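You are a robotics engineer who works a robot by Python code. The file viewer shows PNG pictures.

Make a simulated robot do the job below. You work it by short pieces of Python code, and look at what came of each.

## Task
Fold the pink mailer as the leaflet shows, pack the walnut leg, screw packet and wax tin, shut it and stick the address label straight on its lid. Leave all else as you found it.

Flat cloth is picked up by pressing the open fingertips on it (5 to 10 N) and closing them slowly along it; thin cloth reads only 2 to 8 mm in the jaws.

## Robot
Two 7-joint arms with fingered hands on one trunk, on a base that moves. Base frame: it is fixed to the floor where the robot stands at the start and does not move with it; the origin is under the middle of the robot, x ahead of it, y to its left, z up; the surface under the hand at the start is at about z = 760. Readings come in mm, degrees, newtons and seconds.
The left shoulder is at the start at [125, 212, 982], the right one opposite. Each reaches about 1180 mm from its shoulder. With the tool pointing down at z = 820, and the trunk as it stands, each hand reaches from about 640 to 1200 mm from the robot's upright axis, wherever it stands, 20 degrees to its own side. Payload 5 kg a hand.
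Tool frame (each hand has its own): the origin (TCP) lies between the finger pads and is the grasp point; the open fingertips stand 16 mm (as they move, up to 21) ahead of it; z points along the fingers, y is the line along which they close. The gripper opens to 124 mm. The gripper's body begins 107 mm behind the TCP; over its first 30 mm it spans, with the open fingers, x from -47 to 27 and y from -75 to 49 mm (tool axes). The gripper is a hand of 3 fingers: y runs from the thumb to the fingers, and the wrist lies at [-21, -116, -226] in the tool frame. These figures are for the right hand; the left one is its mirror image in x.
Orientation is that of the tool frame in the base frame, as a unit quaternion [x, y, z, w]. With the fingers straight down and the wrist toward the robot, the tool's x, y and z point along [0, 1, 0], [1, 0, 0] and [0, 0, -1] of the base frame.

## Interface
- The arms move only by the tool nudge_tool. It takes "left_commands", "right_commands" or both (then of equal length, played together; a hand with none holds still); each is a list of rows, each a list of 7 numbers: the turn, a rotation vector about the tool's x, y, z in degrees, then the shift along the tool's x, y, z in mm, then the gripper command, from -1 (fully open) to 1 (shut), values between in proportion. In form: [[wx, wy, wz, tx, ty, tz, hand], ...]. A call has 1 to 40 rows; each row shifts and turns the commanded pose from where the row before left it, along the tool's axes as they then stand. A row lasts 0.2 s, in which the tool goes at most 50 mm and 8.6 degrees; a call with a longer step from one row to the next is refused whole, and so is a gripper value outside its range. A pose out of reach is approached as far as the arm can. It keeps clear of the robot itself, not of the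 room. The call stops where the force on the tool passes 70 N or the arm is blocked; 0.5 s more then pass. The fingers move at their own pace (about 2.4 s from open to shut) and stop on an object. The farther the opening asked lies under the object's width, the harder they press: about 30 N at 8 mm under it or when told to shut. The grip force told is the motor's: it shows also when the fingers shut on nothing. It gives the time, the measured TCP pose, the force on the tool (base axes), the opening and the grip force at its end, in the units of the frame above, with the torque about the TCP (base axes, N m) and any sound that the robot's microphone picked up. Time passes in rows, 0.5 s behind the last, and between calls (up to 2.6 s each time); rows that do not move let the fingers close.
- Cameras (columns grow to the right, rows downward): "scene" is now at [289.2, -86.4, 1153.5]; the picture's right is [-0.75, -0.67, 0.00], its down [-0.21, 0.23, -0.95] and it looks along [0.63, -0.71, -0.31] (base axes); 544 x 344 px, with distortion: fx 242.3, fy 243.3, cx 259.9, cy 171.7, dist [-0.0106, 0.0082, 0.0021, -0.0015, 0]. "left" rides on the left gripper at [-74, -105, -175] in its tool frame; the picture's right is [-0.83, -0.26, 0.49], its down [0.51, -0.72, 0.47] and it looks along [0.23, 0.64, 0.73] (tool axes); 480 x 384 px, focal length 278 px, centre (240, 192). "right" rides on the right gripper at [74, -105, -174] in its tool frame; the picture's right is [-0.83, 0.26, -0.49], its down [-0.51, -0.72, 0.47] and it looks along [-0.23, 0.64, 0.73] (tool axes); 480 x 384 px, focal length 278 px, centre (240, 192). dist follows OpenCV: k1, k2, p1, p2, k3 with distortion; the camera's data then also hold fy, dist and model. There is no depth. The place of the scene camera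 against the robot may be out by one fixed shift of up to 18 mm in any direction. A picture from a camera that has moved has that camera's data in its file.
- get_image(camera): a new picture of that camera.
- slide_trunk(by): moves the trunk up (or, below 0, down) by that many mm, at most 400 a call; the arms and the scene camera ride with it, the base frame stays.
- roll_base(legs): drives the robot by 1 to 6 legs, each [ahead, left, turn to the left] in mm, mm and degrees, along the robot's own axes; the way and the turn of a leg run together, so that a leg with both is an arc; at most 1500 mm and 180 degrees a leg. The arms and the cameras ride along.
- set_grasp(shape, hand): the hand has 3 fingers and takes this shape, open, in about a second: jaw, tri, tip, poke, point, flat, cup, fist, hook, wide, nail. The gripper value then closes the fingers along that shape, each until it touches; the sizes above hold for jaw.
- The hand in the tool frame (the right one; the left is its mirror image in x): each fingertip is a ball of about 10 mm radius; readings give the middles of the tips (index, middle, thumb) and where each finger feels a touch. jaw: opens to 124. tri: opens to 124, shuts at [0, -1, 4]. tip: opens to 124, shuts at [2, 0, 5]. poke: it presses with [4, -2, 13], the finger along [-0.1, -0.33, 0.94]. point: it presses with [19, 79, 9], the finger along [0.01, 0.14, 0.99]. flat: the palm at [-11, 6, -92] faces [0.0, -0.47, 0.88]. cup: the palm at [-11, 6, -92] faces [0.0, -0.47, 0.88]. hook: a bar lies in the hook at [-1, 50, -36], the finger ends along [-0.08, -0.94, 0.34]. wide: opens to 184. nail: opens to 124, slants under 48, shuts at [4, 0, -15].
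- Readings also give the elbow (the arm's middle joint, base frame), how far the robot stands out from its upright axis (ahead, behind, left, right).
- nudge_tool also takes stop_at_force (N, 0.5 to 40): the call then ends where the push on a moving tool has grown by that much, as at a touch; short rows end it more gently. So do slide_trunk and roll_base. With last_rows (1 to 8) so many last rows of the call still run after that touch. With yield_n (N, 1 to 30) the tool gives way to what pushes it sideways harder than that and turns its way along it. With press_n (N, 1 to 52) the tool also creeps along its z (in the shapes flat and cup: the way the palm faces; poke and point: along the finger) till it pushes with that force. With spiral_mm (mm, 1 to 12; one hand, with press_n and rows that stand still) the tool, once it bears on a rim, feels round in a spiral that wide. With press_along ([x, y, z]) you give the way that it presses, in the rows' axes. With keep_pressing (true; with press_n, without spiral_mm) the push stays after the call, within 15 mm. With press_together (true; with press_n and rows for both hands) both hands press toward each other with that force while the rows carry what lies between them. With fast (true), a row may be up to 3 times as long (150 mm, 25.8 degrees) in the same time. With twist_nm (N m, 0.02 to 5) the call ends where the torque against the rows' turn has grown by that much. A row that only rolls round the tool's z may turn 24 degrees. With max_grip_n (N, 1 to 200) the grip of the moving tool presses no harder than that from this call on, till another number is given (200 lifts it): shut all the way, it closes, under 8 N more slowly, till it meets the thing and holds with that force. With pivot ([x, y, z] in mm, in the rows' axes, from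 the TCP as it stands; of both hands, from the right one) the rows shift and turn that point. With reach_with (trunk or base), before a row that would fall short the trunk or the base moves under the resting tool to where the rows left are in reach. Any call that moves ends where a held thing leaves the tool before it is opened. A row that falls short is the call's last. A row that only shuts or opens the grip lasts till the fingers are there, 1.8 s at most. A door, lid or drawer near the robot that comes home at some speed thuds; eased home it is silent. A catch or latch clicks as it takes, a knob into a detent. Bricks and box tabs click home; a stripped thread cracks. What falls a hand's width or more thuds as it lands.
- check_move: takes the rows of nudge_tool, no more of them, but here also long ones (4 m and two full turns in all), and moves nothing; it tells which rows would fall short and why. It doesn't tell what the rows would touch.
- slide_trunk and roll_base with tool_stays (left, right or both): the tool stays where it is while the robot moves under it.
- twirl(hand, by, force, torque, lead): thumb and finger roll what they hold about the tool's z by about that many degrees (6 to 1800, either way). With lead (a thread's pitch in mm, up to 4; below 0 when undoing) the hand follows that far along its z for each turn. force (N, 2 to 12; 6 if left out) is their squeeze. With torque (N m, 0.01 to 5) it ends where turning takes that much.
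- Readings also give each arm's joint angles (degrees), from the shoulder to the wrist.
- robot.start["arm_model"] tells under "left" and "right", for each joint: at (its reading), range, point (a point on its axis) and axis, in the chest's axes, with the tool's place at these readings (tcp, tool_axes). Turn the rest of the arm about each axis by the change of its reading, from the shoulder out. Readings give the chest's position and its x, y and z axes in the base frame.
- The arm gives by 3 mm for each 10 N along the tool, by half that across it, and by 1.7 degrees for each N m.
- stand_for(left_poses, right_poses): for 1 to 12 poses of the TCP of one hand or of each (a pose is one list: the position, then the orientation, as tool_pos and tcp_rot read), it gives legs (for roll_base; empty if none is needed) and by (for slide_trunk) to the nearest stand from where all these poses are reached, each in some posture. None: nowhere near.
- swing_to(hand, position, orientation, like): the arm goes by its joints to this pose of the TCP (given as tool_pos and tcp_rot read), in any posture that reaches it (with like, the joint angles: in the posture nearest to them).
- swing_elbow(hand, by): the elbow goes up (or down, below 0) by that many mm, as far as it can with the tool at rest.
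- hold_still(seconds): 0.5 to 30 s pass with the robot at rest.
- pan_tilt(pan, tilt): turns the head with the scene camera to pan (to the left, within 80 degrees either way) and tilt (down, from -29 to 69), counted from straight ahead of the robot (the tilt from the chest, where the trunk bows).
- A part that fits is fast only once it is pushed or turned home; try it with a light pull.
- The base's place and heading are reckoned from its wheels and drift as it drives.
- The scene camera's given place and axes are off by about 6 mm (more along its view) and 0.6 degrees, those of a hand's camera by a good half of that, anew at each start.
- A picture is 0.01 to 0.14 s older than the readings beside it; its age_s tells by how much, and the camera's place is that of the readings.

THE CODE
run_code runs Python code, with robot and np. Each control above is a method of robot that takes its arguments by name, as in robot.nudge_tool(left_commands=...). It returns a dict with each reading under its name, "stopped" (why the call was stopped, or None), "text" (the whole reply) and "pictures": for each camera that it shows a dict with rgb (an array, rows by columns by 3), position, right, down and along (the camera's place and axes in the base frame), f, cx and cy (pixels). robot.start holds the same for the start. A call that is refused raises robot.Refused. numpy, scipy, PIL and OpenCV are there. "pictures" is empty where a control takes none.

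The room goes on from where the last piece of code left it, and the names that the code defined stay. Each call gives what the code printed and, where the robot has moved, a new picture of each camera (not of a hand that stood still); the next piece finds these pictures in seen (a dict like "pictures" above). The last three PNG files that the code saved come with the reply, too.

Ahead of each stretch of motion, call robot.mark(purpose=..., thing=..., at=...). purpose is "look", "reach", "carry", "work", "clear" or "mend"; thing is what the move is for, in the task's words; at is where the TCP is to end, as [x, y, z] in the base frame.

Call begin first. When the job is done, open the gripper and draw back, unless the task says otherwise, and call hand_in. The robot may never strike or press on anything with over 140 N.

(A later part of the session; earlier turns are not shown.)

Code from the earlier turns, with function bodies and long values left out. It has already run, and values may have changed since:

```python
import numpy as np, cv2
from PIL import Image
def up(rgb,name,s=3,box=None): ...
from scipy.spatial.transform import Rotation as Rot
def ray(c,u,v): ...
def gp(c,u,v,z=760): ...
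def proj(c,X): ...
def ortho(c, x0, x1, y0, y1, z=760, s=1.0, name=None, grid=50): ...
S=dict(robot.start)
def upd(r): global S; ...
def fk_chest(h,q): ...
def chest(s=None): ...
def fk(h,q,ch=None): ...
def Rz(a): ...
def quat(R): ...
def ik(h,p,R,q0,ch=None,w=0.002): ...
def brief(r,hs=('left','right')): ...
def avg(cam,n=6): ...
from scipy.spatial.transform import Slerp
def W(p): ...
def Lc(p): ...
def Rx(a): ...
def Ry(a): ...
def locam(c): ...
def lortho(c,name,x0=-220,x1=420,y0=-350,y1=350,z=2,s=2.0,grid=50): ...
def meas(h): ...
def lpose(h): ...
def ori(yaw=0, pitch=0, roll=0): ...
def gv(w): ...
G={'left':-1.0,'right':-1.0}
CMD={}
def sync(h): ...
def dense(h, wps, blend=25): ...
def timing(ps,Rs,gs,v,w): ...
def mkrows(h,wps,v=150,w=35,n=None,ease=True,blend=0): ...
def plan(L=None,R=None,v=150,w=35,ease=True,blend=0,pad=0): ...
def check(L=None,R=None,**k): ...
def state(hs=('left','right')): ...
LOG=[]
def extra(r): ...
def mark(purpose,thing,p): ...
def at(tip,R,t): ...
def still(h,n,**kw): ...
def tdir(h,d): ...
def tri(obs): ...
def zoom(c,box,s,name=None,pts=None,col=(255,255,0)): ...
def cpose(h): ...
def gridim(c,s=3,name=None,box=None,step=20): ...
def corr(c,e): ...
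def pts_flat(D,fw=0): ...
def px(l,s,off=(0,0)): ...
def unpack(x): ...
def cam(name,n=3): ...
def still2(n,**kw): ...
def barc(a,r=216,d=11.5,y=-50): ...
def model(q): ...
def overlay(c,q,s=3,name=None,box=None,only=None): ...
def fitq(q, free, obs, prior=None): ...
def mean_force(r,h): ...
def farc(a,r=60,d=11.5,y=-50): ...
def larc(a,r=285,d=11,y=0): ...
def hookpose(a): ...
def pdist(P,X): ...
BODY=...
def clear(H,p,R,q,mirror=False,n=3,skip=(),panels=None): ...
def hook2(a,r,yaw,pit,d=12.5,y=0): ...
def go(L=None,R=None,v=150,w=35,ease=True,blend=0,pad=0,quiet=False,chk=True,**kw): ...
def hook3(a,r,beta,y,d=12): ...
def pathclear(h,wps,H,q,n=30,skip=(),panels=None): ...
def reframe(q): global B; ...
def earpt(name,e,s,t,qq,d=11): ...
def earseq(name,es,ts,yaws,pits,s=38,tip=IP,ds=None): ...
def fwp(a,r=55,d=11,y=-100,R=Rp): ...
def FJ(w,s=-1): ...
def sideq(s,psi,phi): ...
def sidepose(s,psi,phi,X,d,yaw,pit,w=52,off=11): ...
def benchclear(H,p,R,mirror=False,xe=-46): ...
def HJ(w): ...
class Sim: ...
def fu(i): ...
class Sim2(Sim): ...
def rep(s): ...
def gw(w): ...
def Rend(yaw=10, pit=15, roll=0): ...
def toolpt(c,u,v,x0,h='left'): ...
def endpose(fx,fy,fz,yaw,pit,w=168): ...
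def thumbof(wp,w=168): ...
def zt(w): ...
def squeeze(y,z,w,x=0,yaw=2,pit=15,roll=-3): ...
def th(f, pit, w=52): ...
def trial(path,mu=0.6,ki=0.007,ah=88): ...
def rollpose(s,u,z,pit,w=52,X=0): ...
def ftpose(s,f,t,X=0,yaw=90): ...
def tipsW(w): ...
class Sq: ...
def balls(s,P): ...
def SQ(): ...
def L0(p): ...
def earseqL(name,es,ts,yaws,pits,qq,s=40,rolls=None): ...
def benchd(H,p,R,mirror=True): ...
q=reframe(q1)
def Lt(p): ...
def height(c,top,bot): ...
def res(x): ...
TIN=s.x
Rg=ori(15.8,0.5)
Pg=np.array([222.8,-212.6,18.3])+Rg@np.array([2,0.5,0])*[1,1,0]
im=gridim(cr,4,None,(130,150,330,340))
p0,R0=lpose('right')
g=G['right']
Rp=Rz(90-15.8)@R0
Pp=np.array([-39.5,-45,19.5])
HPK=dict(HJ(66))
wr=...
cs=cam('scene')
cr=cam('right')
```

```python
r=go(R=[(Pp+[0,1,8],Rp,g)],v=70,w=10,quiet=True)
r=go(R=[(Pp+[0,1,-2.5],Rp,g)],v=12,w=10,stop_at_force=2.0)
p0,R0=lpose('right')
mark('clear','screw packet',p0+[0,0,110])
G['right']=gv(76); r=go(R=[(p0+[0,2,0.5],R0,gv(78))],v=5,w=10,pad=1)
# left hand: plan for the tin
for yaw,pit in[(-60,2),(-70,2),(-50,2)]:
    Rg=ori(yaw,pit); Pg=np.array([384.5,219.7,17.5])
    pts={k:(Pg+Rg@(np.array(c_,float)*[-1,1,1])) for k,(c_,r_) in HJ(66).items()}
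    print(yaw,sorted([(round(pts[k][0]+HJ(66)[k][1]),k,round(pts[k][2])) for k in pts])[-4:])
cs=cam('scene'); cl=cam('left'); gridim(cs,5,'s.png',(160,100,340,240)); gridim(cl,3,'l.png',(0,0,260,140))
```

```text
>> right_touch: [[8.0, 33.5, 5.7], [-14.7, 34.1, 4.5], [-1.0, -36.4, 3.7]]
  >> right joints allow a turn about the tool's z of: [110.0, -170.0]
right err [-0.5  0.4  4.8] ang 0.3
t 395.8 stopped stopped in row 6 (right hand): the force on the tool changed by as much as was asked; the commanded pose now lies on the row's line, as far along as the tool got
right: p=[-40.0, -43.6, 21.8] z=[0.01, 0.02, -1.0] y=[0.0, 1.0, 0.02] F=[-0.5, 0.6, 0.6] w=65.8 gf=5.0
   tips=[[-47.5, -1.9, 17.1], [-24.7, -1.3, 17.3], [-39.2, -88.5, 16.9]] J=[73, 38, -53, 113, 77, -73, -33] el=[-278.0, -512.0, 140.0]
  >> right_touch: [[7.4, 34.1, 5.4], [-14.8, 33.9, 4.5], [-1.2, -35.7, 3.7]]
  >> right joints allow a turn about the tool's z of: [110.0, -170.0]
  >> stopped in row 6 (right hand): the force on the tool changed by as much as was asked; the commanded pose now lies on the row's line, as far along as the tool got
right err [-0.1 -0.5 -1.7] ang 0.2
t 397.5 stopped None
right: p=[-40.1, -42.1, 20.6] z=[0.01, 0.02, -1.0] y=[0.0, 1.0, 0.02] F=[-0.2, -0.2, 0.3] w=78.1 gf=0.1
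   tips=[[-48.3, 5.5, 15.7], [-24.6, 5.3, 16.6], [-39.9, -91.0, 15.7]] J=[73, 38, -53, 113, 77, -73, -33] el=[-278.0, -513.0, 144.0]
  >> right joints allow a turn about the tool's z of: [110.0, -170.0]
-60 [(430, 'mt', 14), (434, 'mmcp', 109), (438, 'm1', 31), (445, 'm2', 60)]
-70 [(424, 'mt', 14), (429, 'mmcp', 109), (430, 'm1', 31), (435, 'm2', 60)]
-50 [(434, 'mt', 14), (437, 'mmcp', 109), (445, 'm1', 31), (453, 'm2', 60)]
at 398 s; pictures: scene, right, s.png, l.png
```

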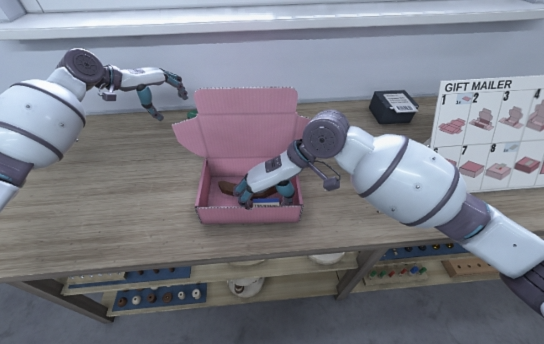

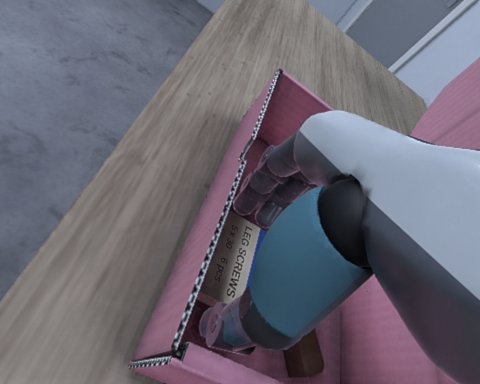

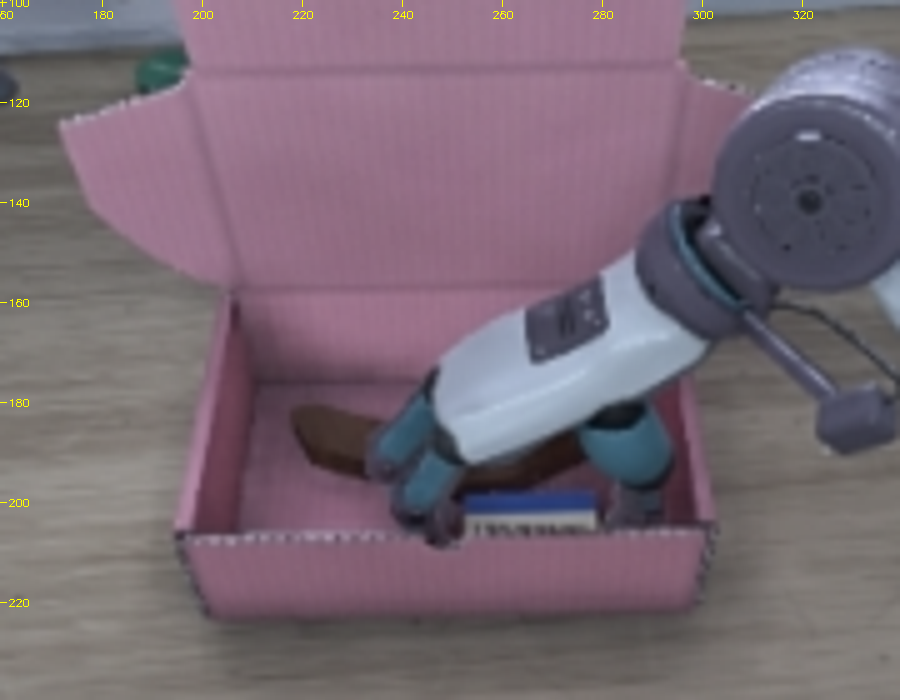

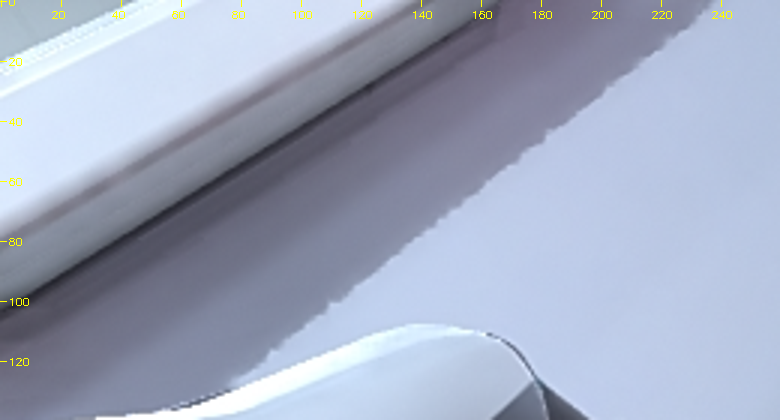

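```python
gridim(cs,3,'s.png',(0,0,400,130))
def plane(c,a,b):
    lc=locam(c); n=np.cross(ray(lc,*a),ray(lc,*b)); n/=np.linalg.norm(n); return n,n@lc['position']
print(locam(cl)['position'].round(),locam(cs)['position'].round())
g_=cv2.cvtColor(cs['rgb'].astype(np.uint8),cv2.COLOR_RGB2GRAY)
for u in(100,200,300): print(u,g_[10:56,u].tolist())
```

```text
[133. 324. 236.] [-398.  -24.  554.]
100 [142, 140, 170, 191, 198, 203, 211, 216, 227, 233, 241, 245, 248, 249, 248, 231, 204, 204, 191, 189, 189, 188, 188, 188, 188, 186, 154, 113, 107, 109, 109, 114, 116, 117, 120, 119, 120, 136, 165, 171, 172, 171, 171, 171, 171, 171]
200 [192, 199, 207, 213, 225, 233, 241, 246, 246, 246, 247, 240, 195, 218, 195, 189, 189, 189, 187, 187, 188, 182, 153, 102, 101, 106, 110, 114, 118, 120, 121, 123, 122, 131, 171, 173, 171, 172, 171, 172, 172, 173, 173, 172, 172, 171]
300 [181, 182, 184, 188, 190, 200, 224, 228, 185, 186, 187, 178, 178, 179, 179, 179, 180, 178, 148, 97, 96, 101, 105, 109, 113, 113, 113, 113, 111, 118, 162, 164, 163, 164, 163, 162, 162, 163, 163, 161, 162, 162, 161, 162, 161, 162]
at 398 s; pictures: s.png
```

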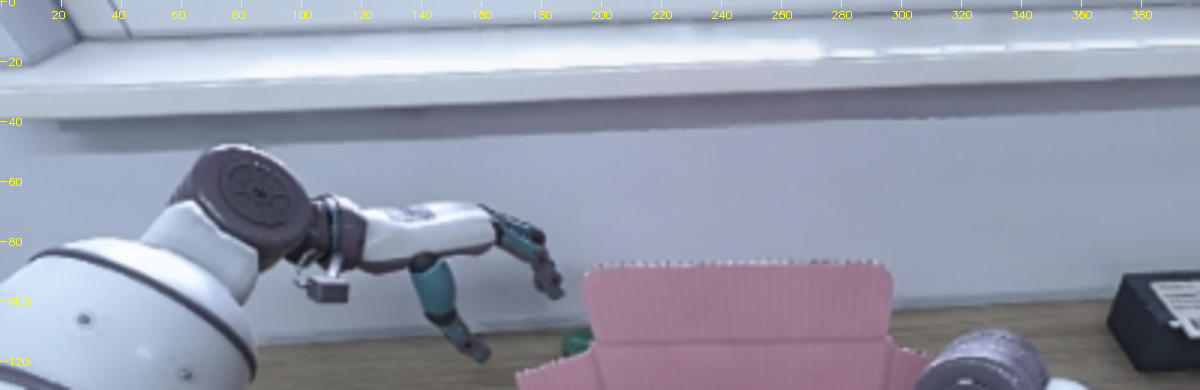

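```python
def line(p1,p2,Y):
    A=np.array([p1[0][[0,2]],p2[0][[0,2]]]); b=np.array([p1[1]-p1[0][1]*Y,p2[1]-p2[0][1]*Y]); return np.linalg.solve(A,b).round()
ps=plane(cs,(100,36.2),(300,28.2)); pt=plane(cs,(100,25.5),(300,17.5))
for nm,a,b in[('a',(0,73),(125,0)),('b',(0,80),(138,0)),('c',(0,104),(165,0))]:
    pl_=plane(cl,a,b); print(nm,'low',line(ps,pl_,330),line(ps,pl_,100),'top',line(pt,pl_,330))
print('wall x at Y=330: 436')
```

```text
a low [383. 293.] [394. 295.] top [437. 305.]
b low [388. 291.] [404. 292.] top [444. 303.]
c low [412. 284.] [427. 285.] top [475. 294.]
wall x at Y=330: 436
at 398 s; pictures: none, as the robot has not moved
```

```python
print([ (j['range']) for j in robot.start['arm_model']['left']['joints']] if 'joints' in robot.start['arm_model']['left'] else robot.start['arm_model']['left'].keys())
def flappose(sg,fold,delta,dh=None,s=100,t=42,eta=58,back=0):
    # pinch on a dust flap, thumb on its outer face; fold: lid crease angle; dh: angle of the hand's closing axis
    n='L' if sg>0 else 'R'; dh=delta if dh is None else dh
    F=model(dict(q,lid=fold,**{'du'+n:delta}))[1]['du'+n]; Fh=model(dict(q,lid=fold,**{'du'+n:dh}))[1]['du'+n]
    e=np.radians(eta); z=-(Fh[:3,:3]@np.array([np.sin(e),sg*np.cos(e),0])); y=Fh[:3,2]
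    R=np.array([np.cross(y,z),y,z]).T; z0=-(F[:3,:3]@np.array([np.sin(e),sg*np.cos(e),0]))
    P=(F@np.array([s,sg*t,0,1]))[:3]-back*z0
    return (P-R@np.array([2*sg,0,4.5]),R)
DF=[(6,0,22,40),(6,0,22,0),(6,25,38,0),(7,55,68,0),(8,85,97,0),(14,97,108,0),(30,97,108,0),(50,95,105,0)]
for f,d,dh,bk in DF:
    p,R=flappose(-1,f,d,dh,back=bk); print(f,d,p.round(),R[:,2].round(2),'wr',(p+R@np.array([-21,-116,-226])).round(),clear(HJ(4),p,R,dict(q,lid=f,duR=d,duL=d),skip=('it','mt','tt'),n=2))
p0,R0=lpose('right')
pw,Rw=flappose(-1,6,0,22,back=55)
wr=[(p0+[0,2,45],R0,gv(78)),(p0+[-2,-4,105],R0,gv(78)),([-25,-200,175],ori(105,5),gv(60)),([25,-255,225],Slerp([0,1],Rot.from_matrix([ori(105,5),Rw]))(0.6).as_matrix(),gv(40)),(pw,Rw,gv(30))]
pathclear('right',wr,HJ(50),q,n=16)
r_=check(R=wr+[flappose(-1,f,d,dh,back=bk)+(gv(30),) for f,d,dh,bk in DF],v=240,w=42)
```

```text
dict_keys(['at', 'range', 'point', 'axis', 'slides', 'tcp', 'tool_axes'])
6 0 [  69. -182.  213.] [ 0.26  0.49 -0.83] wr [ 122. -320.  421.] [(27, 'm1', 'duR'), (32, 'i1', 'duR')]
6 0 [  71. -161.  179.] [ 0.26  0.49 -0.83] wr [ 125. -299.  387.] [(13, 'tk', 'duR'), (21, 'm1', 'duR')]
6 25 [  53. -156.  178.] [ 0.39  0.42 -0.82] wr [  65. -308.  382.] [(16, 'tk', 'duR'), (23, 'm1', 'duR')]
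7 55 [  33. -141.  176.] [ 0.57  0.2  -0.8 ] wr [ -37. -286.  373.] [(16, 'tk', 'duR'), (23, 'm1', 'duR')]
8 85 [  24. -118.  174.] [ 0.62 -0.06 -0.78] wr [-114. -221.  362.] [(17, 'tk', 'duR'), (22, 'm1', 'lid')]
14 97 [  14. -109.  167.] [ 0.68 -0.16 -0.72] wr [-159. -187.  337.] [(15, 'm1', 'lid'), (17, 'tk', 'duR')]
30 97 [  -8. -109.  146.] [ 0.85 -0.16 -0.5 ] wr [-222. -187.  260.] [(15, 'm1', 'lid'), (17, 'tk', 'duR')]
50 95 [ -26. -110.  111.] [ 0.97 -0.14 -0.18] wr [-263. -196.  149.] [(17, 'm1', 'lid'), (17, 'tk', 'duR')]
0.0:5tt/base L290 z7 | 0.7:12tk/siR L298 z38 | 1.3:22it/fw L304 z70 | 1.9:37it/fw L310 z101 | 2.1:41tt/stR L290 z117 | 2.3:48tt/soR L262 z126 | 2.5:66it/stR L235 z135 | 2.7:71mt/stR L210 z144 | 2.9:78mmcp/tk L187 z153 | 3.1:76mt/duR L173 z164 | 3.4:68mt/duR L165 z177 | 3.7:63mt/duR L159 z190 | 3.9:65mt/duR L155 z203 | 4.2:55mt/duR L139 z209 | 4.6:39mt/duR L123 z207 | 5.0:25mt/duR L118 z205
30 rows: every row is in reach
right fingertips at the last pose, as now bent (base frame): [[536.0, -975.0, 871.0], [538.0, -981.0, 893.0], [505.0, -1067.0, 860.0]]
at 398 s; pictures: scene
```

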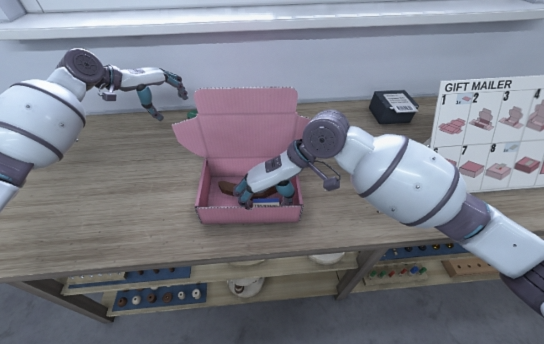

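```python
print(q); print(wr); print(TIN); state()
```

```text
{'bw': 88.5, 'lid': 5.9, 'fw': 88.3, 'x': 0, 'yaw': 0, 'y': 0, 'ebR': 90, 'ebL': 90, 'efR': 90, 'soR': 90, 'stR': 90, 'siR': 90, 'z': 0, 'efL': 90, 'soL': 90, 'stL': 90, 'siL': 90}
[(array([-40.10193757, -40.10399599,  65.6       ]), array([[-0.99994072,  0.00246224,  0.01060612],
       [ 0.00266189,  0.99981876,  0.01885092],
       [-0.01055778,  0.01887804, -0.99976605]]), -0.25806451612903225), (array([-42.10193757, -46.10399599, 125.6       ]), array([[-0.99994072,  0.00246224,  0.01060612],
       [ 0.00266189,  0.99981876,  0.01885092],
       [-0.01055778,  0.01887804, -0.99976605]]), -0.25806451612903225), ([-25, -200, 175], array([[-0.96592583, -0.25783416, -0.02255757],
       [-0.25881905,  0.96225019,  0.08418598],
       [ 0.        ,  0.08715574, -0.9961947 ]]), 0.032258064516129004), ([25, -255, 225], array([[-0.64406885, -0.73639284,  0.2071253 ],
       [-0.67274563,  0.67414829,  0.30485638],
       [-0.36412722,  0.05700586, -0.92960298]]), 0.3548387096774194), (array([  67.74377874, -189.92914918,  225.79249454]), array([[-0.27512811, -0.92432566,  0.26443639],
       [-0.7862965 ,  0.37460659,  0.49133259],
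       [-0.55321093, -0.07274601, -0.82985883]]), 0.5161290322580645)]
[384.48689327 219.71529563  26.86517785  14.4251742 ]
left: p=[300.5, 259.2, 107.5] z=[0.24, -0.24, -0.94] y=[0.66, -0.67, 0.34] F=[-0.4, -0.9, -1.0] w=84.1 gf=0.0
   tips=[[328.8, 217.1, 120.0], [345.8, 234.4, 120.1], [266.4, 291.9, 86.5]] J=[80, 40, -33, 73, 85, -56, -39] el=[-246.0, 477.0, 195.0]
right: p=[-40.1, -42.1, 20.6] z=[0.01, 0.02, -1.0] y=[0.0, 1.0, 0.02] F=[-0.2, -0.2, 0.3] w=78.1 gf=0.1
   tips=[[-48.3, 5.5, 15.7], [-24.6, 5.3, 16.6], [-39.9, -91.0, 15.7]] J=[73, 38, -53, 113, 77, -73, -33] el=[-278.0, -513.0, 144.0]
at 398 s; pictures: none, as the robot has not moved
```

```python
print(BODY)
cs=cam('scene'); cl=cam('left'); cr=cam('right')
gridim(cs,2,'s.png'); gridim(cl,2,'l.png'); gridim(cr,2,'r.png');
```

```text
{'tp1': ((-5, -55, -75), 20), 'tp2': ((-8, -52, -100), 22), 'imcp': ((8, 42, -90), 15), 'mmcp': ((-17, 42, -90), 15), 'palm': ((-5, 10, -110), 30), 'palm2': ((-10, -40, -140), 35), 'wb': ((-15, -85, -170), 40), 'wr': ((-21, -116, -226), 60), 'cam': ((74, -105, -174), 25), 'stalk': ((35, -100, -175), 12)}
at 398 s; pictures: s.png, l.png, r.png
```

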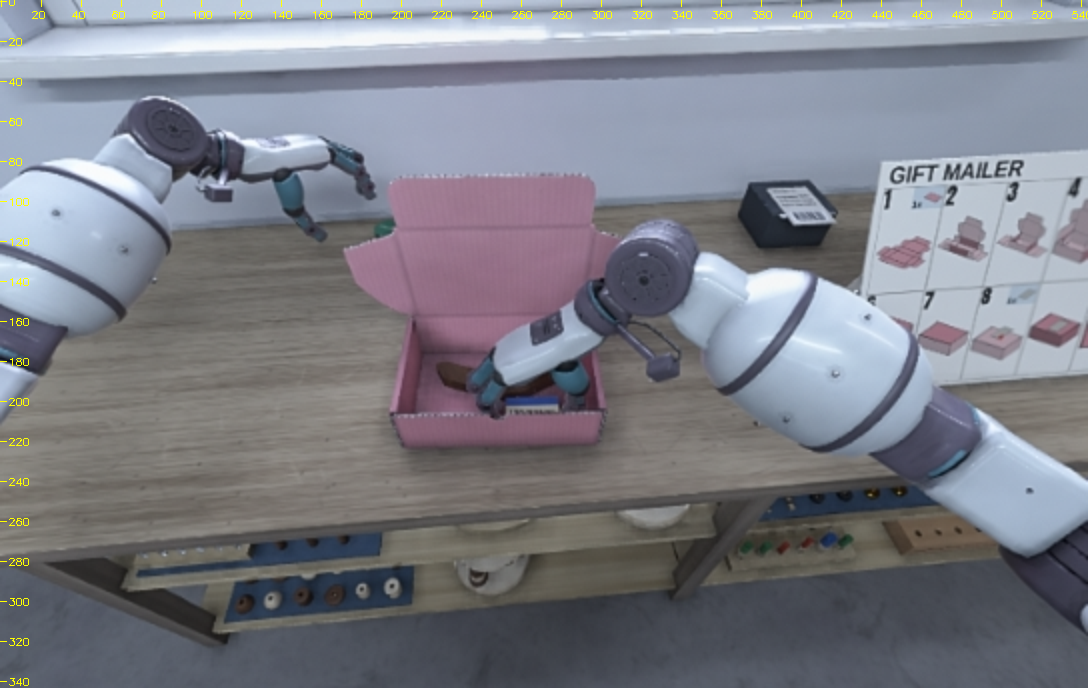

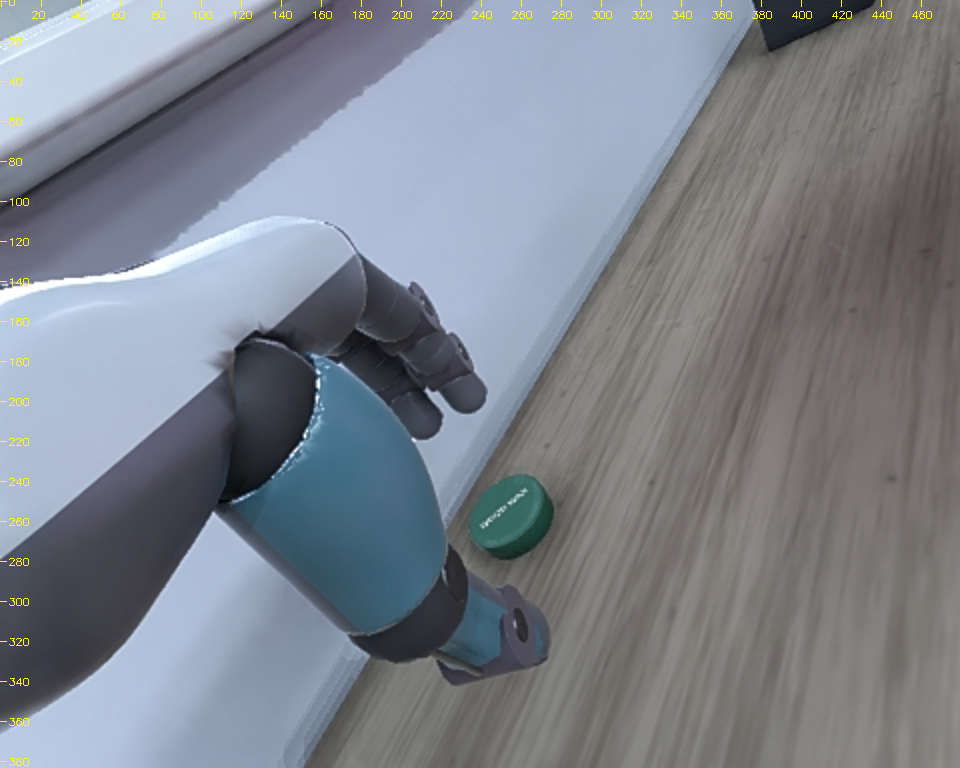

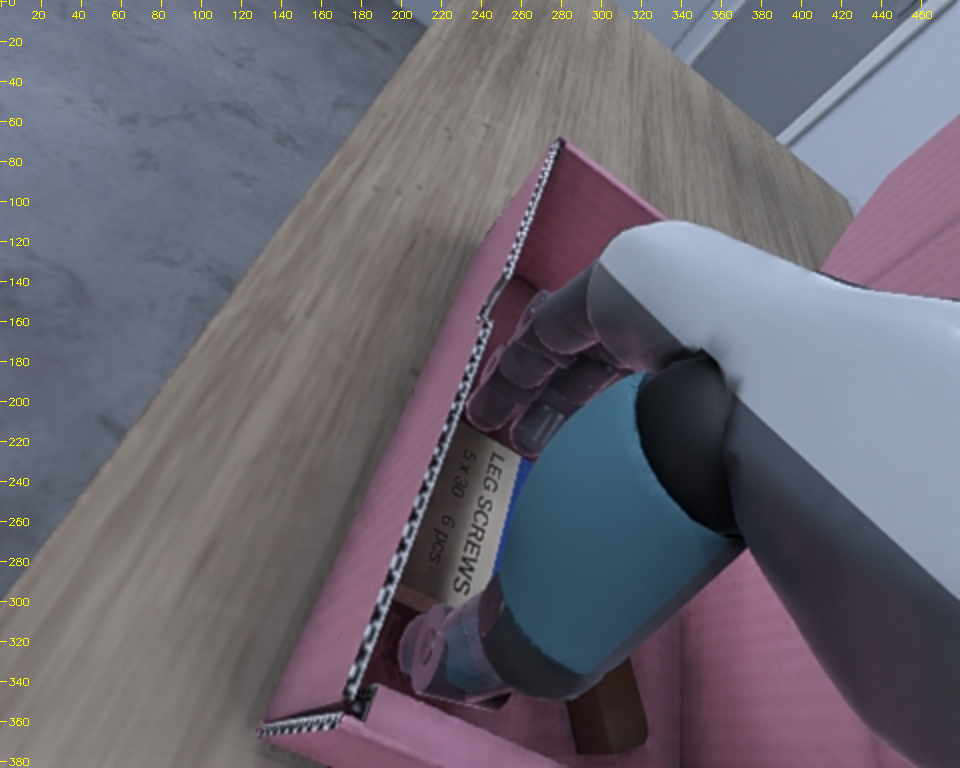

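```python
gridim(cl,8,'z.png',box=(225,228,290,290));
Rt=ori(-62,1.5,8)
def room(p,R,w,h='left'):
    sg=np.array([-1,1,1]) if h=='left' else 1
    out=[]
    for k,(x,r_) in HJ(w).items():
        X=p+R@(np.array(x)*sg)
        wall=442-(X[1]-220)*(59/860)-X[0]-r_
        sill=np.hypot(max(388-X[0],0),max(290-X[2],0))-r_
        out.append((k,X.round().tolist(),round(wall),round(sill),round(X[2]-r_,1)))
    return out
pt=np.array([384.5,219.7,18.])
for o in room(pt,Rt,66): print(o)
print(S['left_fingertips'])
```

```text
('palm', [379.0, 209.0, 128.0], 34, 132, np.float64(97.8))
('palm2', [356.0, 254.0, 157.0], 49, 102, np.float64(121.9))
('wb', [335.0, 295.0, 186.0], 62, 77, np.float64(146.1))
('wr', [318.0, 322.0, 242.0], 57, 25, np.float64(181.6))
('cam', [247.0, 270.0, 177.0], 166, 155, np.float64(152.2))
('stalk', [283.0, 284.0, 184.0], 142, 137, np.float64(171.8))
('imcp', [385.0, 175.0, 107.0], 45, 168, np.float64(92.1))
('mmcp', [407.0, 187.0, 111.0], 22, 164, np.float64(95.6))
('it', [397.0, 178.0, 13.0], 37, 267, np.float64(3.4))
('i1', [402.0, 164.0, 29.0], 32, 250, np.float64(18.2))
('i2', [403.0, 153.0, 58.0], 30, 219, np.float64(45.1))
('mt', [419.0, 189.0, 16.0], 15, 264, np.float64(6.4))
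('m1', [424.0, 175.0, 33.0], 10, 246, np.float64(21.6))
('m2', [425.0, 165.0, 62.0], 8, 215, np.float64(48.6))
('tt', [365.0, 258.0, 13.0], 64, 267, np.float64(1.9))
('tk', [355.0, 269.0, 37.0], 70, 241, np.float64(23.3))
('tm', [351.0, 268.0, 66.0], 74, 213, np.float64(52.0))
('tp1', [353.0, 266.0, 95.0], 66, 179, np.float64(74.5))
('tp2', [354.0, 265.0, 117.0], 63, 155, np.float64(94.7))
[[-9.5, 51.1, 5.1], [14.7, 50.8, 4.8], [-1.1, -51.6, 3.8]]
at 398 s; pictures: z.png
```

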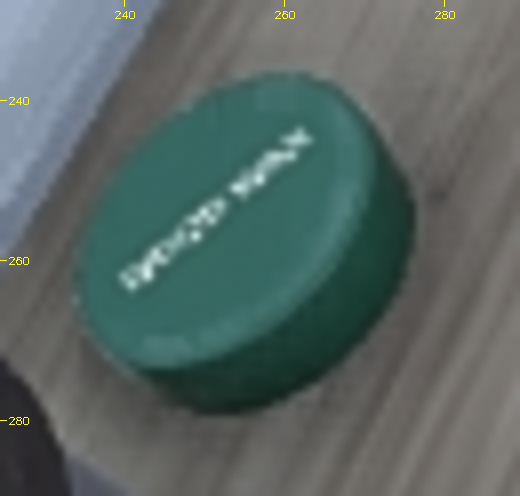

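```python
Rt=ori(-62,0.8,7.5)
pt=np.array([384.5,219.7,17.6])-Rt@np.array([1.5,0,0])
print(pt)
wl=[(pt+[-35,14,45],ori(-57,6,6),gv(70)),(pt+[-4,1,22],Rt,gv(68))]
mark('reach','wax tin',pt)
r=go(L=wl,R=wr,v=130,w=35,blend=12,pad=1)
cl=cam('left'); cs=cam('scene')
gridim(cl,2,'l.png'); gridim(cs,2,'s.png');
```

```text
[383.18819259 218.99940358  17.4042298 ]
left err [-0.1 -3.4 -2.4] ang 0.3
right err [-0.3  0.4  0.1] ang 0.3
t 402.4 stopped None
left: p=[379.1, 216.6, 37.0] z=[0.12, 0.05, -0.99] y=[0.47, -0.88, 0.01] F=[0.6, 0.3, 0.3] w=68.1 gf=0.2
   tips=[[392.2, 175.5, 31.7], [413.0, 185.2, 34.5], [358.5, 256.8, 32.2]] J=[98, 22, -44, 38, 78, -67, -64] el=[-124.0, 339.0, 265.0]
right: p=[67.4, -189.5, 225.9] z=[0.26, 0.49, -0.83] y=[-0.92, 0.38, -0.07] F=[0.2, -1.0, -0.3] w=30.1 gf=0.1
   tips=[[44.3, -184.2, 215.6], [50.8, -166.0, 228.0], [88.7, -196.8, 224.5]] J=[90, 42, -42, 94, 113, -103, -118] el=[-225.0, -542.0, 255.0]
  >> left joints allow a turn about the tool's z of: [10.0, -160.0]
  >> right joints allow a turn about the tool's z of: [270.0, -70.0]
at 402 s; pictures: scene, right, left, l.png, s.png
```

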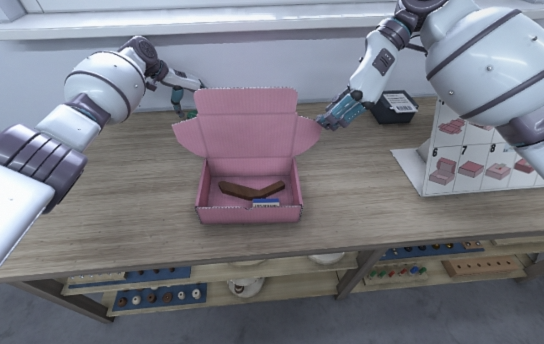

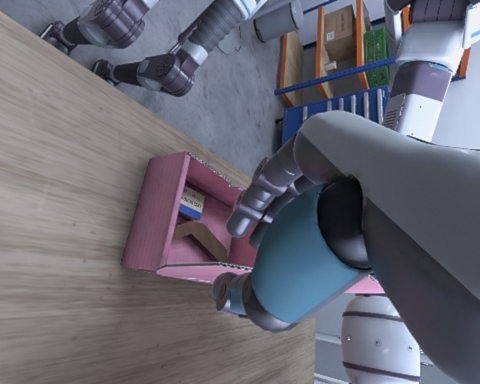

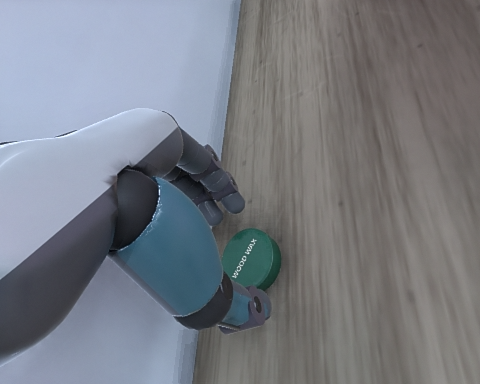

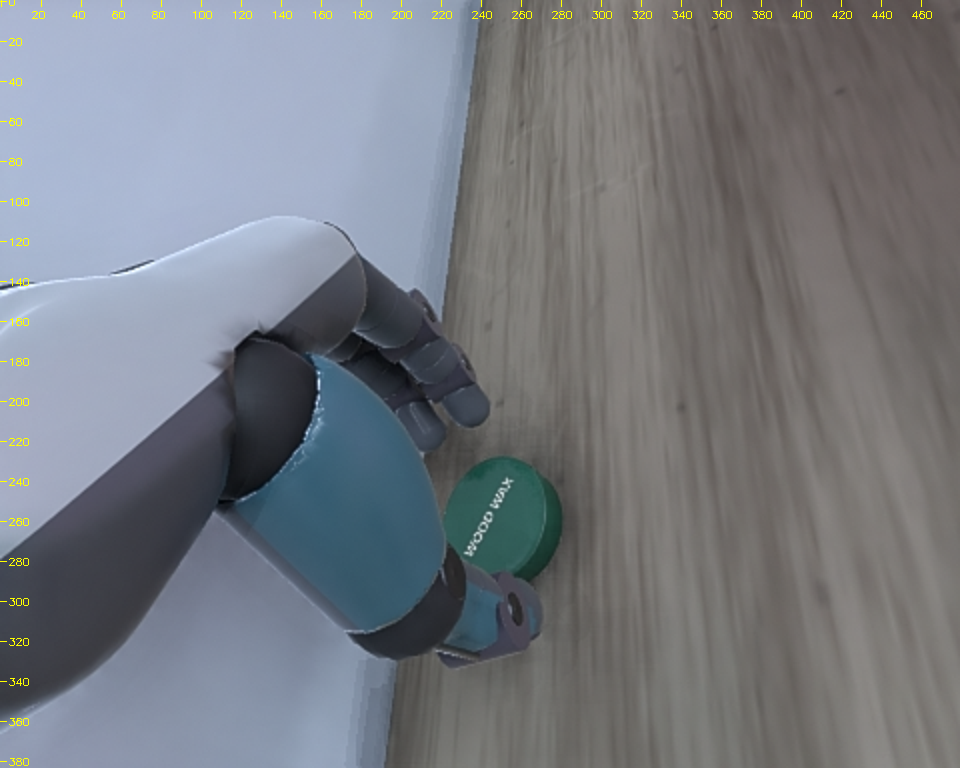

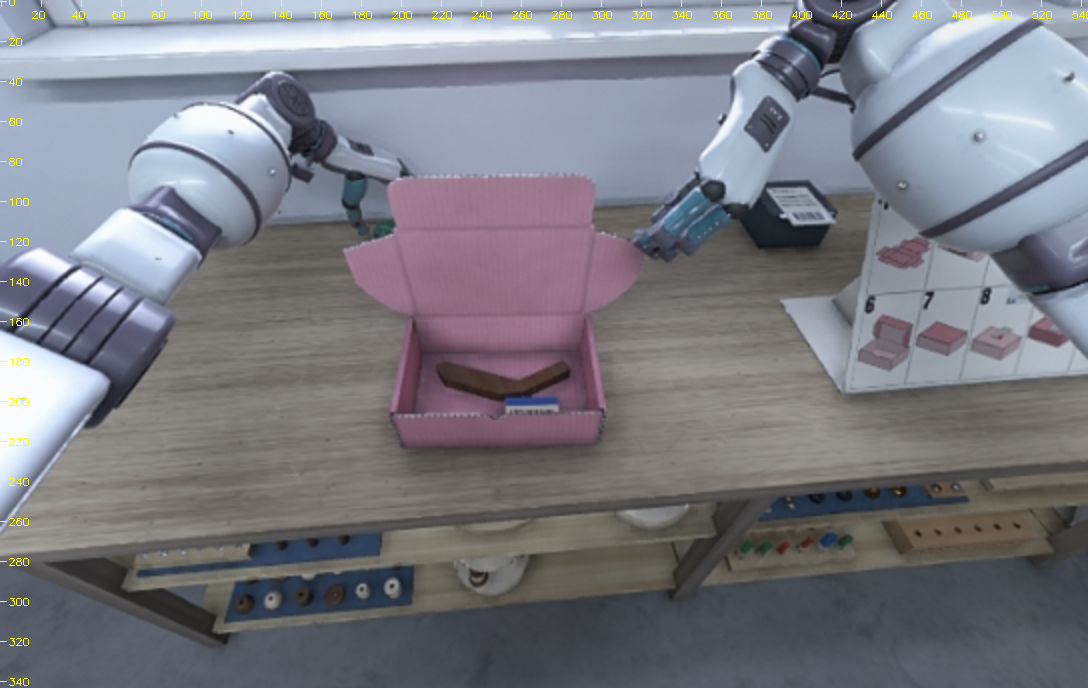

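```python
print(r['text'])
box=(210,215,295,305)
im=gridim(cl,9,None,box)
lc=locam(cl)
for z in (0.5,14.4):
    a=np.linspace(0,2*np.pi,80); P=np.c_[TIN[0]+TIN[2]*np.cos(a),TIN[1]+TIN[2]*np.sin(a),np.full(80,z)]
    uv=(proj(lc,P)-box[:2]+.5)*9
    cv2.polylines(im,[(uv*16).astype(np.int32)],False,(255,60,60),1,cv2.LINE_AA,4)
Image.fromarray(im).save('z.png')
print(lc['position'], W(Lc(S['left_tool_pos'])))
```

```text
time: 402.4
left_tool_pos: [966.9, -759.3, 797.3]
left_tcp_rot: [0.984, 0.165, 0.064, -0.005]
left_ft_force: [0.6, 0.2, 0.3]
left_ft_torque: [0.01, 0.01, 0.01]
left_gripper_width: 68.1
left_grip_force: 0.2
left_shape: jaw
left_fingertips: [[-8.2, 42.4, 4.8], [14.9, 43.5, 4.9], [0.0, -45.2, 4.3]]
left_joint angles: [97.5, 21.9, -44.3, 37.7, 77.6, -67.0, -63.8]
left_elbow: [488.8, -561.2, 1025.6]
right_tool_pos: [596.8, -1112.9, 986.2]
right_tcp_rot: [-0.481, 0.828, 0.111, 0.267]
right_ft_force: [0.0, -1.0, -0.3]
right_ft_torque: [-0.01, 0.02, -0.02]
right_gripper_width: 30.1
right_grip_force: 0.1
right_shape: jaw
right_fingertips: [[7.9, 24.1, 5.0], [-15.1, 24.0, 5.3], [0.6, -22.3, 3.2]]
right_joint angles: [90.2, 41.7, -41.8, 93.8, 112.7, -103.2, -117.7]
right_elbow: [254.0, -1416.9, 1015.0]
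left joints allow a turn about the tool's z of: [10.0, -160.0]
right joints allow a turn about the tool's z of: [270.0, -70.0]
trunk travel left (down, up): [-377.0, 187.0]
robot x, y, heading: [-76.8, -841.1, -9.1]
stands out: [1073.0, 278.0, 473.0, 610.0]
chest position: [-9.0, -852.3, 1193.8]
chest axes: [[0.8452, -0.1375, -0.5164], [0.1605, 0.987, -0.0001], [0.5097, -0.0828, 0.8564]]
head pan, tilt: [0.0, 48.1]
[241.72004093 271.31100212 200.79460641] [ 966.9 -759.3  797.3]
at 402 s; pictures: z.png
```

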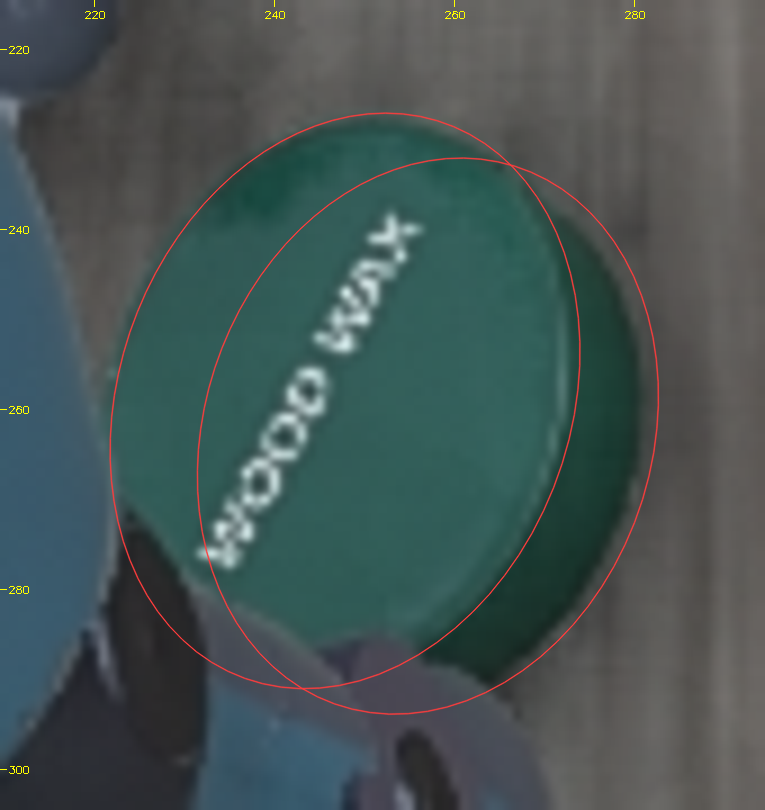

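```python
off=Lc(CMD['left'][0])-lpose('left')[0]; print(off)
pt=np.array([384.0,219.3,18.0])
mark('reach','wax tin',pt)
r=go(L=[(pt+off*0.8+[0,0,12],Rt,None),(pt+off*0.8,Rt,None)],v=40,pad=2,stop_at_force=4)
cl=cam('left'); gridim(cl,4,'l.png',box=(160,150,330,350));
```

```text
[0.12887831 3.43269202 2.4042298 ]
left err [-0.8 -3.7 -3.9] ang 0.3
t 403.9 stopped None
left: p=[383.3, 218.3, 16.0] z=[0.12, 0.05, -0.99] y=[0.47, -0.88, 0.01] F=[0.2, 0.6, 0.0] w=67.9 gf=0.0
   tips=[[396.5, 177.3, 10.7], [417.3, 187.0, 13.5], [362.8, 258.5, 11.2]] J=[98, 20, -44, 33, 78, -66, -67] el=[-123.0, 324.0, 269.0]
  >> left_mean force: [0.26, -0.13, -0.09]
  >> right_mean force: [0.42, 0.25, -0.06]
  >> left joints allow a turn about the tool's z of: [10.0, -150.0]
at 404 s; pictures: scene, left, l.png
```

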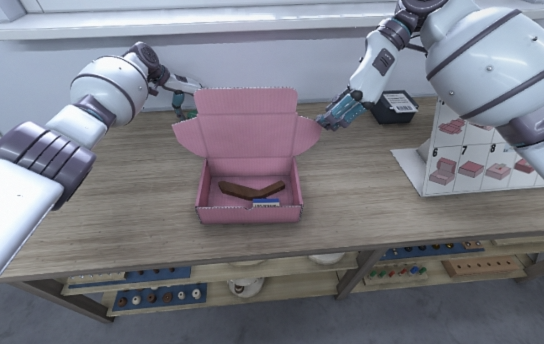

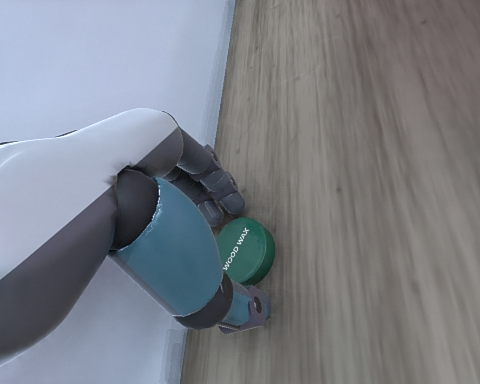

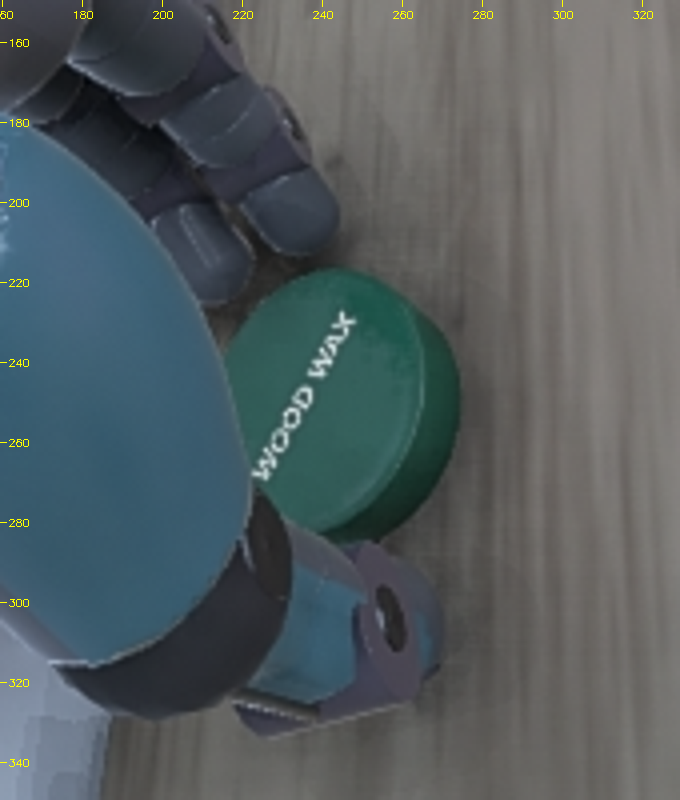

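```python
G['left']=gv(38)
r=upd(robot.nudge_tool(left_commands=[[0,0,0,0,0,-0.5,gv(68)],[0,0,0,0,0,0,G['left']]]+[[0,0,0,0,0,0,G['left']]]*4,max_grip_n=6)); LOG.append(r)
CMD['left']=(CMD['left'][0]-0.5*CMD['left'][1][:,2],CMD['left'][1])
state(('left',)); extra(r); print([l for l in r['text'].split('\n') if 'touch' in l or 'fingertips' in l])
cl=cam('left'); gridim(cl,4,'l.png',box=(160,150,330,350));
```

```text
left: p=[383.5, 218.2, 16.1] z=[0.12, 0.05, -0.99] y=[0.47, -0.88, 0.01] F=[-0.2, -0.3, 0.0] w=48.0 gf=6.1
   tips=[[392.4, 185.9, 10.2], [412.6, 197.4, 13.1], [368.2, 247.8, 12.2]] J=[98, 20, -44, 33, 78, -66, -67] el=[-123.0, 324.0, 269.0]
  >> left_mean force: [-0.14, -0.05, 0.22]
  >> left_touch: [[-6.8, 26.2, 6.1], [12.1, 24.1, 4.7], [1.3, -25.7, 3.8]]
  >> right_mean force: [-0.04, -0.08, -0.13]
  >> left joints allow a turn about the tool's z of: [10.0, -150.0]
['left_fingertips: [[-7.9, 32.6, 5.3], [15.5, 31.9, 5.4], [-0.1, -33.4, 3.5]]', 'left_touch: [[-6.8, 26.2, 6.1], [12.1, 24.1, 4.7], [1.3, -25.7, 3.8]]', 'right_fingertips: [[8.7, 25.3, 4.7], [-14.7, 25.0, 4.4], [0.2, -25.4, 2.7]]']
at 406 s; pictures: scene, left, l.png
```

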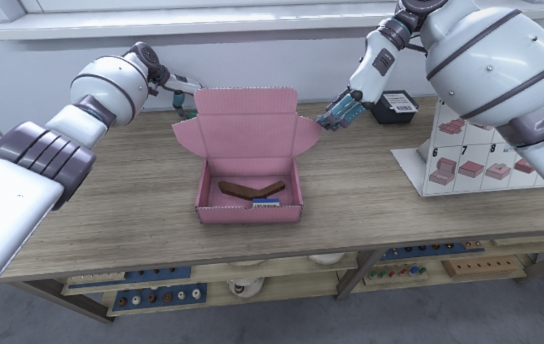

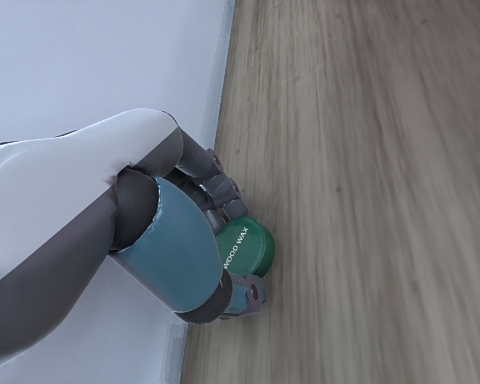

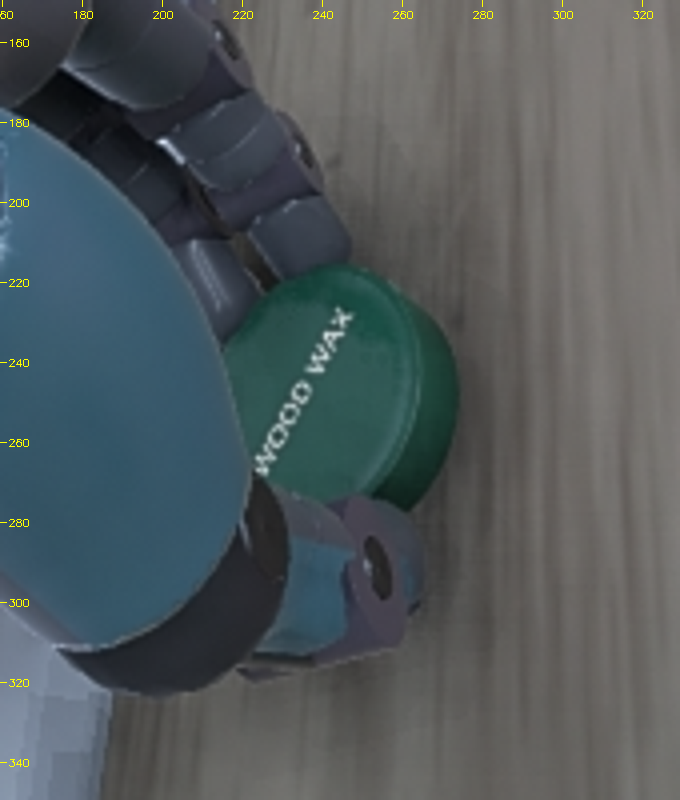

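```python
H=HJ(50); H['tin']=((-1,0,9),1)
Rp=ori(-90,0.8,7.5)
wt=[([378,221,42],Rt,None),([290,275,95],ori(-72,0.8,7.5),None),([90,295,120],ori(-85,0.8,7.5),None),([-30,240,125],Rp,None),([-38,70,118],Rp,None),([-38,48,85],Rp,None),([-38,47,40],Rp,None)]
pathclear('left',wt,H,q,n=36)
print(clear(HJ(58),np.array([-38,47,19.]),Rp,q,mirror=True,n=6,panels=('fw','si','st','lid','du','tk')))
check(L=wt,v=170,blend=30)
```

```text
0.0:172cam/duL L692 z5 | 0.9:168cam/duL L686 z25 | 1.2:164cam/duL L687 z35 | 1.3:161cam/duL L688 z45 | 1.5:162cam/duL L690 z54 | 1.7:164cam/duL L692 z64 | 1.9:169cam/duL L695 z73 | 2.0:173cam/duL L697 z80 | 2.1:170cam/duL L694 z83 | 2.2:154imcp/duL L693 z86 | 2.3:135imcp/duL L691 z88 | 2.4:116imcp/duL L691 z91 | 2.5:97i2/duL L691 z93 | 2.7:78i2/duL L691 z96 | 2.8:60i2/duL L692 z98 | 2.9:46i2/duL L694 z101 | 3.0:38i2/duL L696 z104 | 3.1:31i2/duL L693 z105 | 3.3:24m2/duL L685 z106 | 3.4:21m2/duL L678 z107 | 3.6:30m2/duL L671 z107 | 3.7:46m2/duL L664 z108 | 3.9:65m2/duL L657 z109 | 4.0:70i1/soL L648 z109 | 4.2:56i1/soL L627 z108 | 4.3:41it/soL L607 z108 | 4.4:31it/stL L586 z107 | 4.5:29it/siL L566 z106 | 4.6:33tin/soL L546 z105 | 4.8:31tt/stL L526 z104 | 4.9:26tt/stL L505 z103 | 5.0:27tt/siL L486 z101 | 5.6:20tt/stL L473 z84 | 6.1:17tk/stL L462 z66 | 6.5:6tk/stL L460 z45 | 7.0:6tk/siL L459 z25
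[(1, 'tm', 'siL'), (3, 'tk', 'siL'), (6, 'tp1', 'stL'), (15, 'i2', 'fw'), (20, 'i1', 'fw'), (21, 'tt', 'siL')]
23 rows: every row is in reach
left fingertips at the last pose, as now bent (base frame): [[515.0, -895.0, 794.0], [538.0, -898.0, 797.0], [534.0, -830.0, 796.0]]
at 406 s; pictures: scene
```

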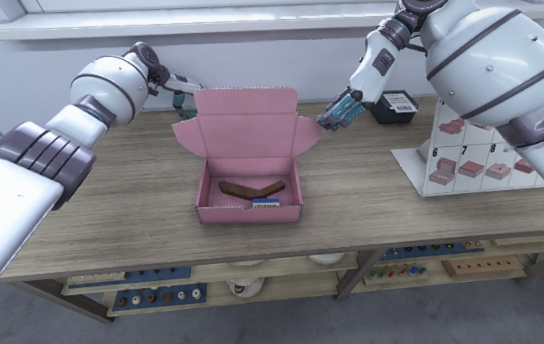

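```python
wt=[([378,223,46],Rt,None),([290,280,95],ori(-72,0.8,7.5),None),([80,305,120],ori(-85,0.8,7.5),None),([-32,250,125],Rp,None),([-39,62,122],Rp,None),([-39,44,85],Rp,None),([-39,44,42],Rp,None)]
mark('carry','wax tin',[-39,44,18])
r=go(L=wt,v=160,blend=22,pad=1)
print([l for l in r['text'].split('\n') if 'touch' in l])
cl=cam('left'); cr=cam('right'); gridim(cl,2,'l.png'); gridim(cr,5,'r.png',box=(110,140,270,290));
```

```text
left err [-0.3  0.3 -1. ] ang 0.6
t 411.2 stopped None
left: p=[-39.3, 44.3, 41.0] z=[0.12, -0.02, -0.99] y=[-0.0, -1.0, 0.02] F=[1.3, 0.2, 0.2] w=47.9 gf=5.6
   tips=[[-46.6, 11.6, 35.4], [-23.7, 12.2, 38.9], [-39.2, 78.3, 37.5]] J=[70, 45, -47, 119, 76, -71, -36] el=[-308.0, 503.0, 156.0]
  >> left_touch: [[-7.3, 26.2, 5.8], [12.1, 23.8, 4.5], [0.7, -25.4, 4.4]]
  >> left joints allow a turn about the tool's z of: [180.0, -170.0]
['left_touch: [[-7.3, 26.2, 5.8], [12.1, 23.8, 4.5], [0.7, -25.4, 4.4]]']
at 411 s; pictures: scene, left, l.png, r.png
```

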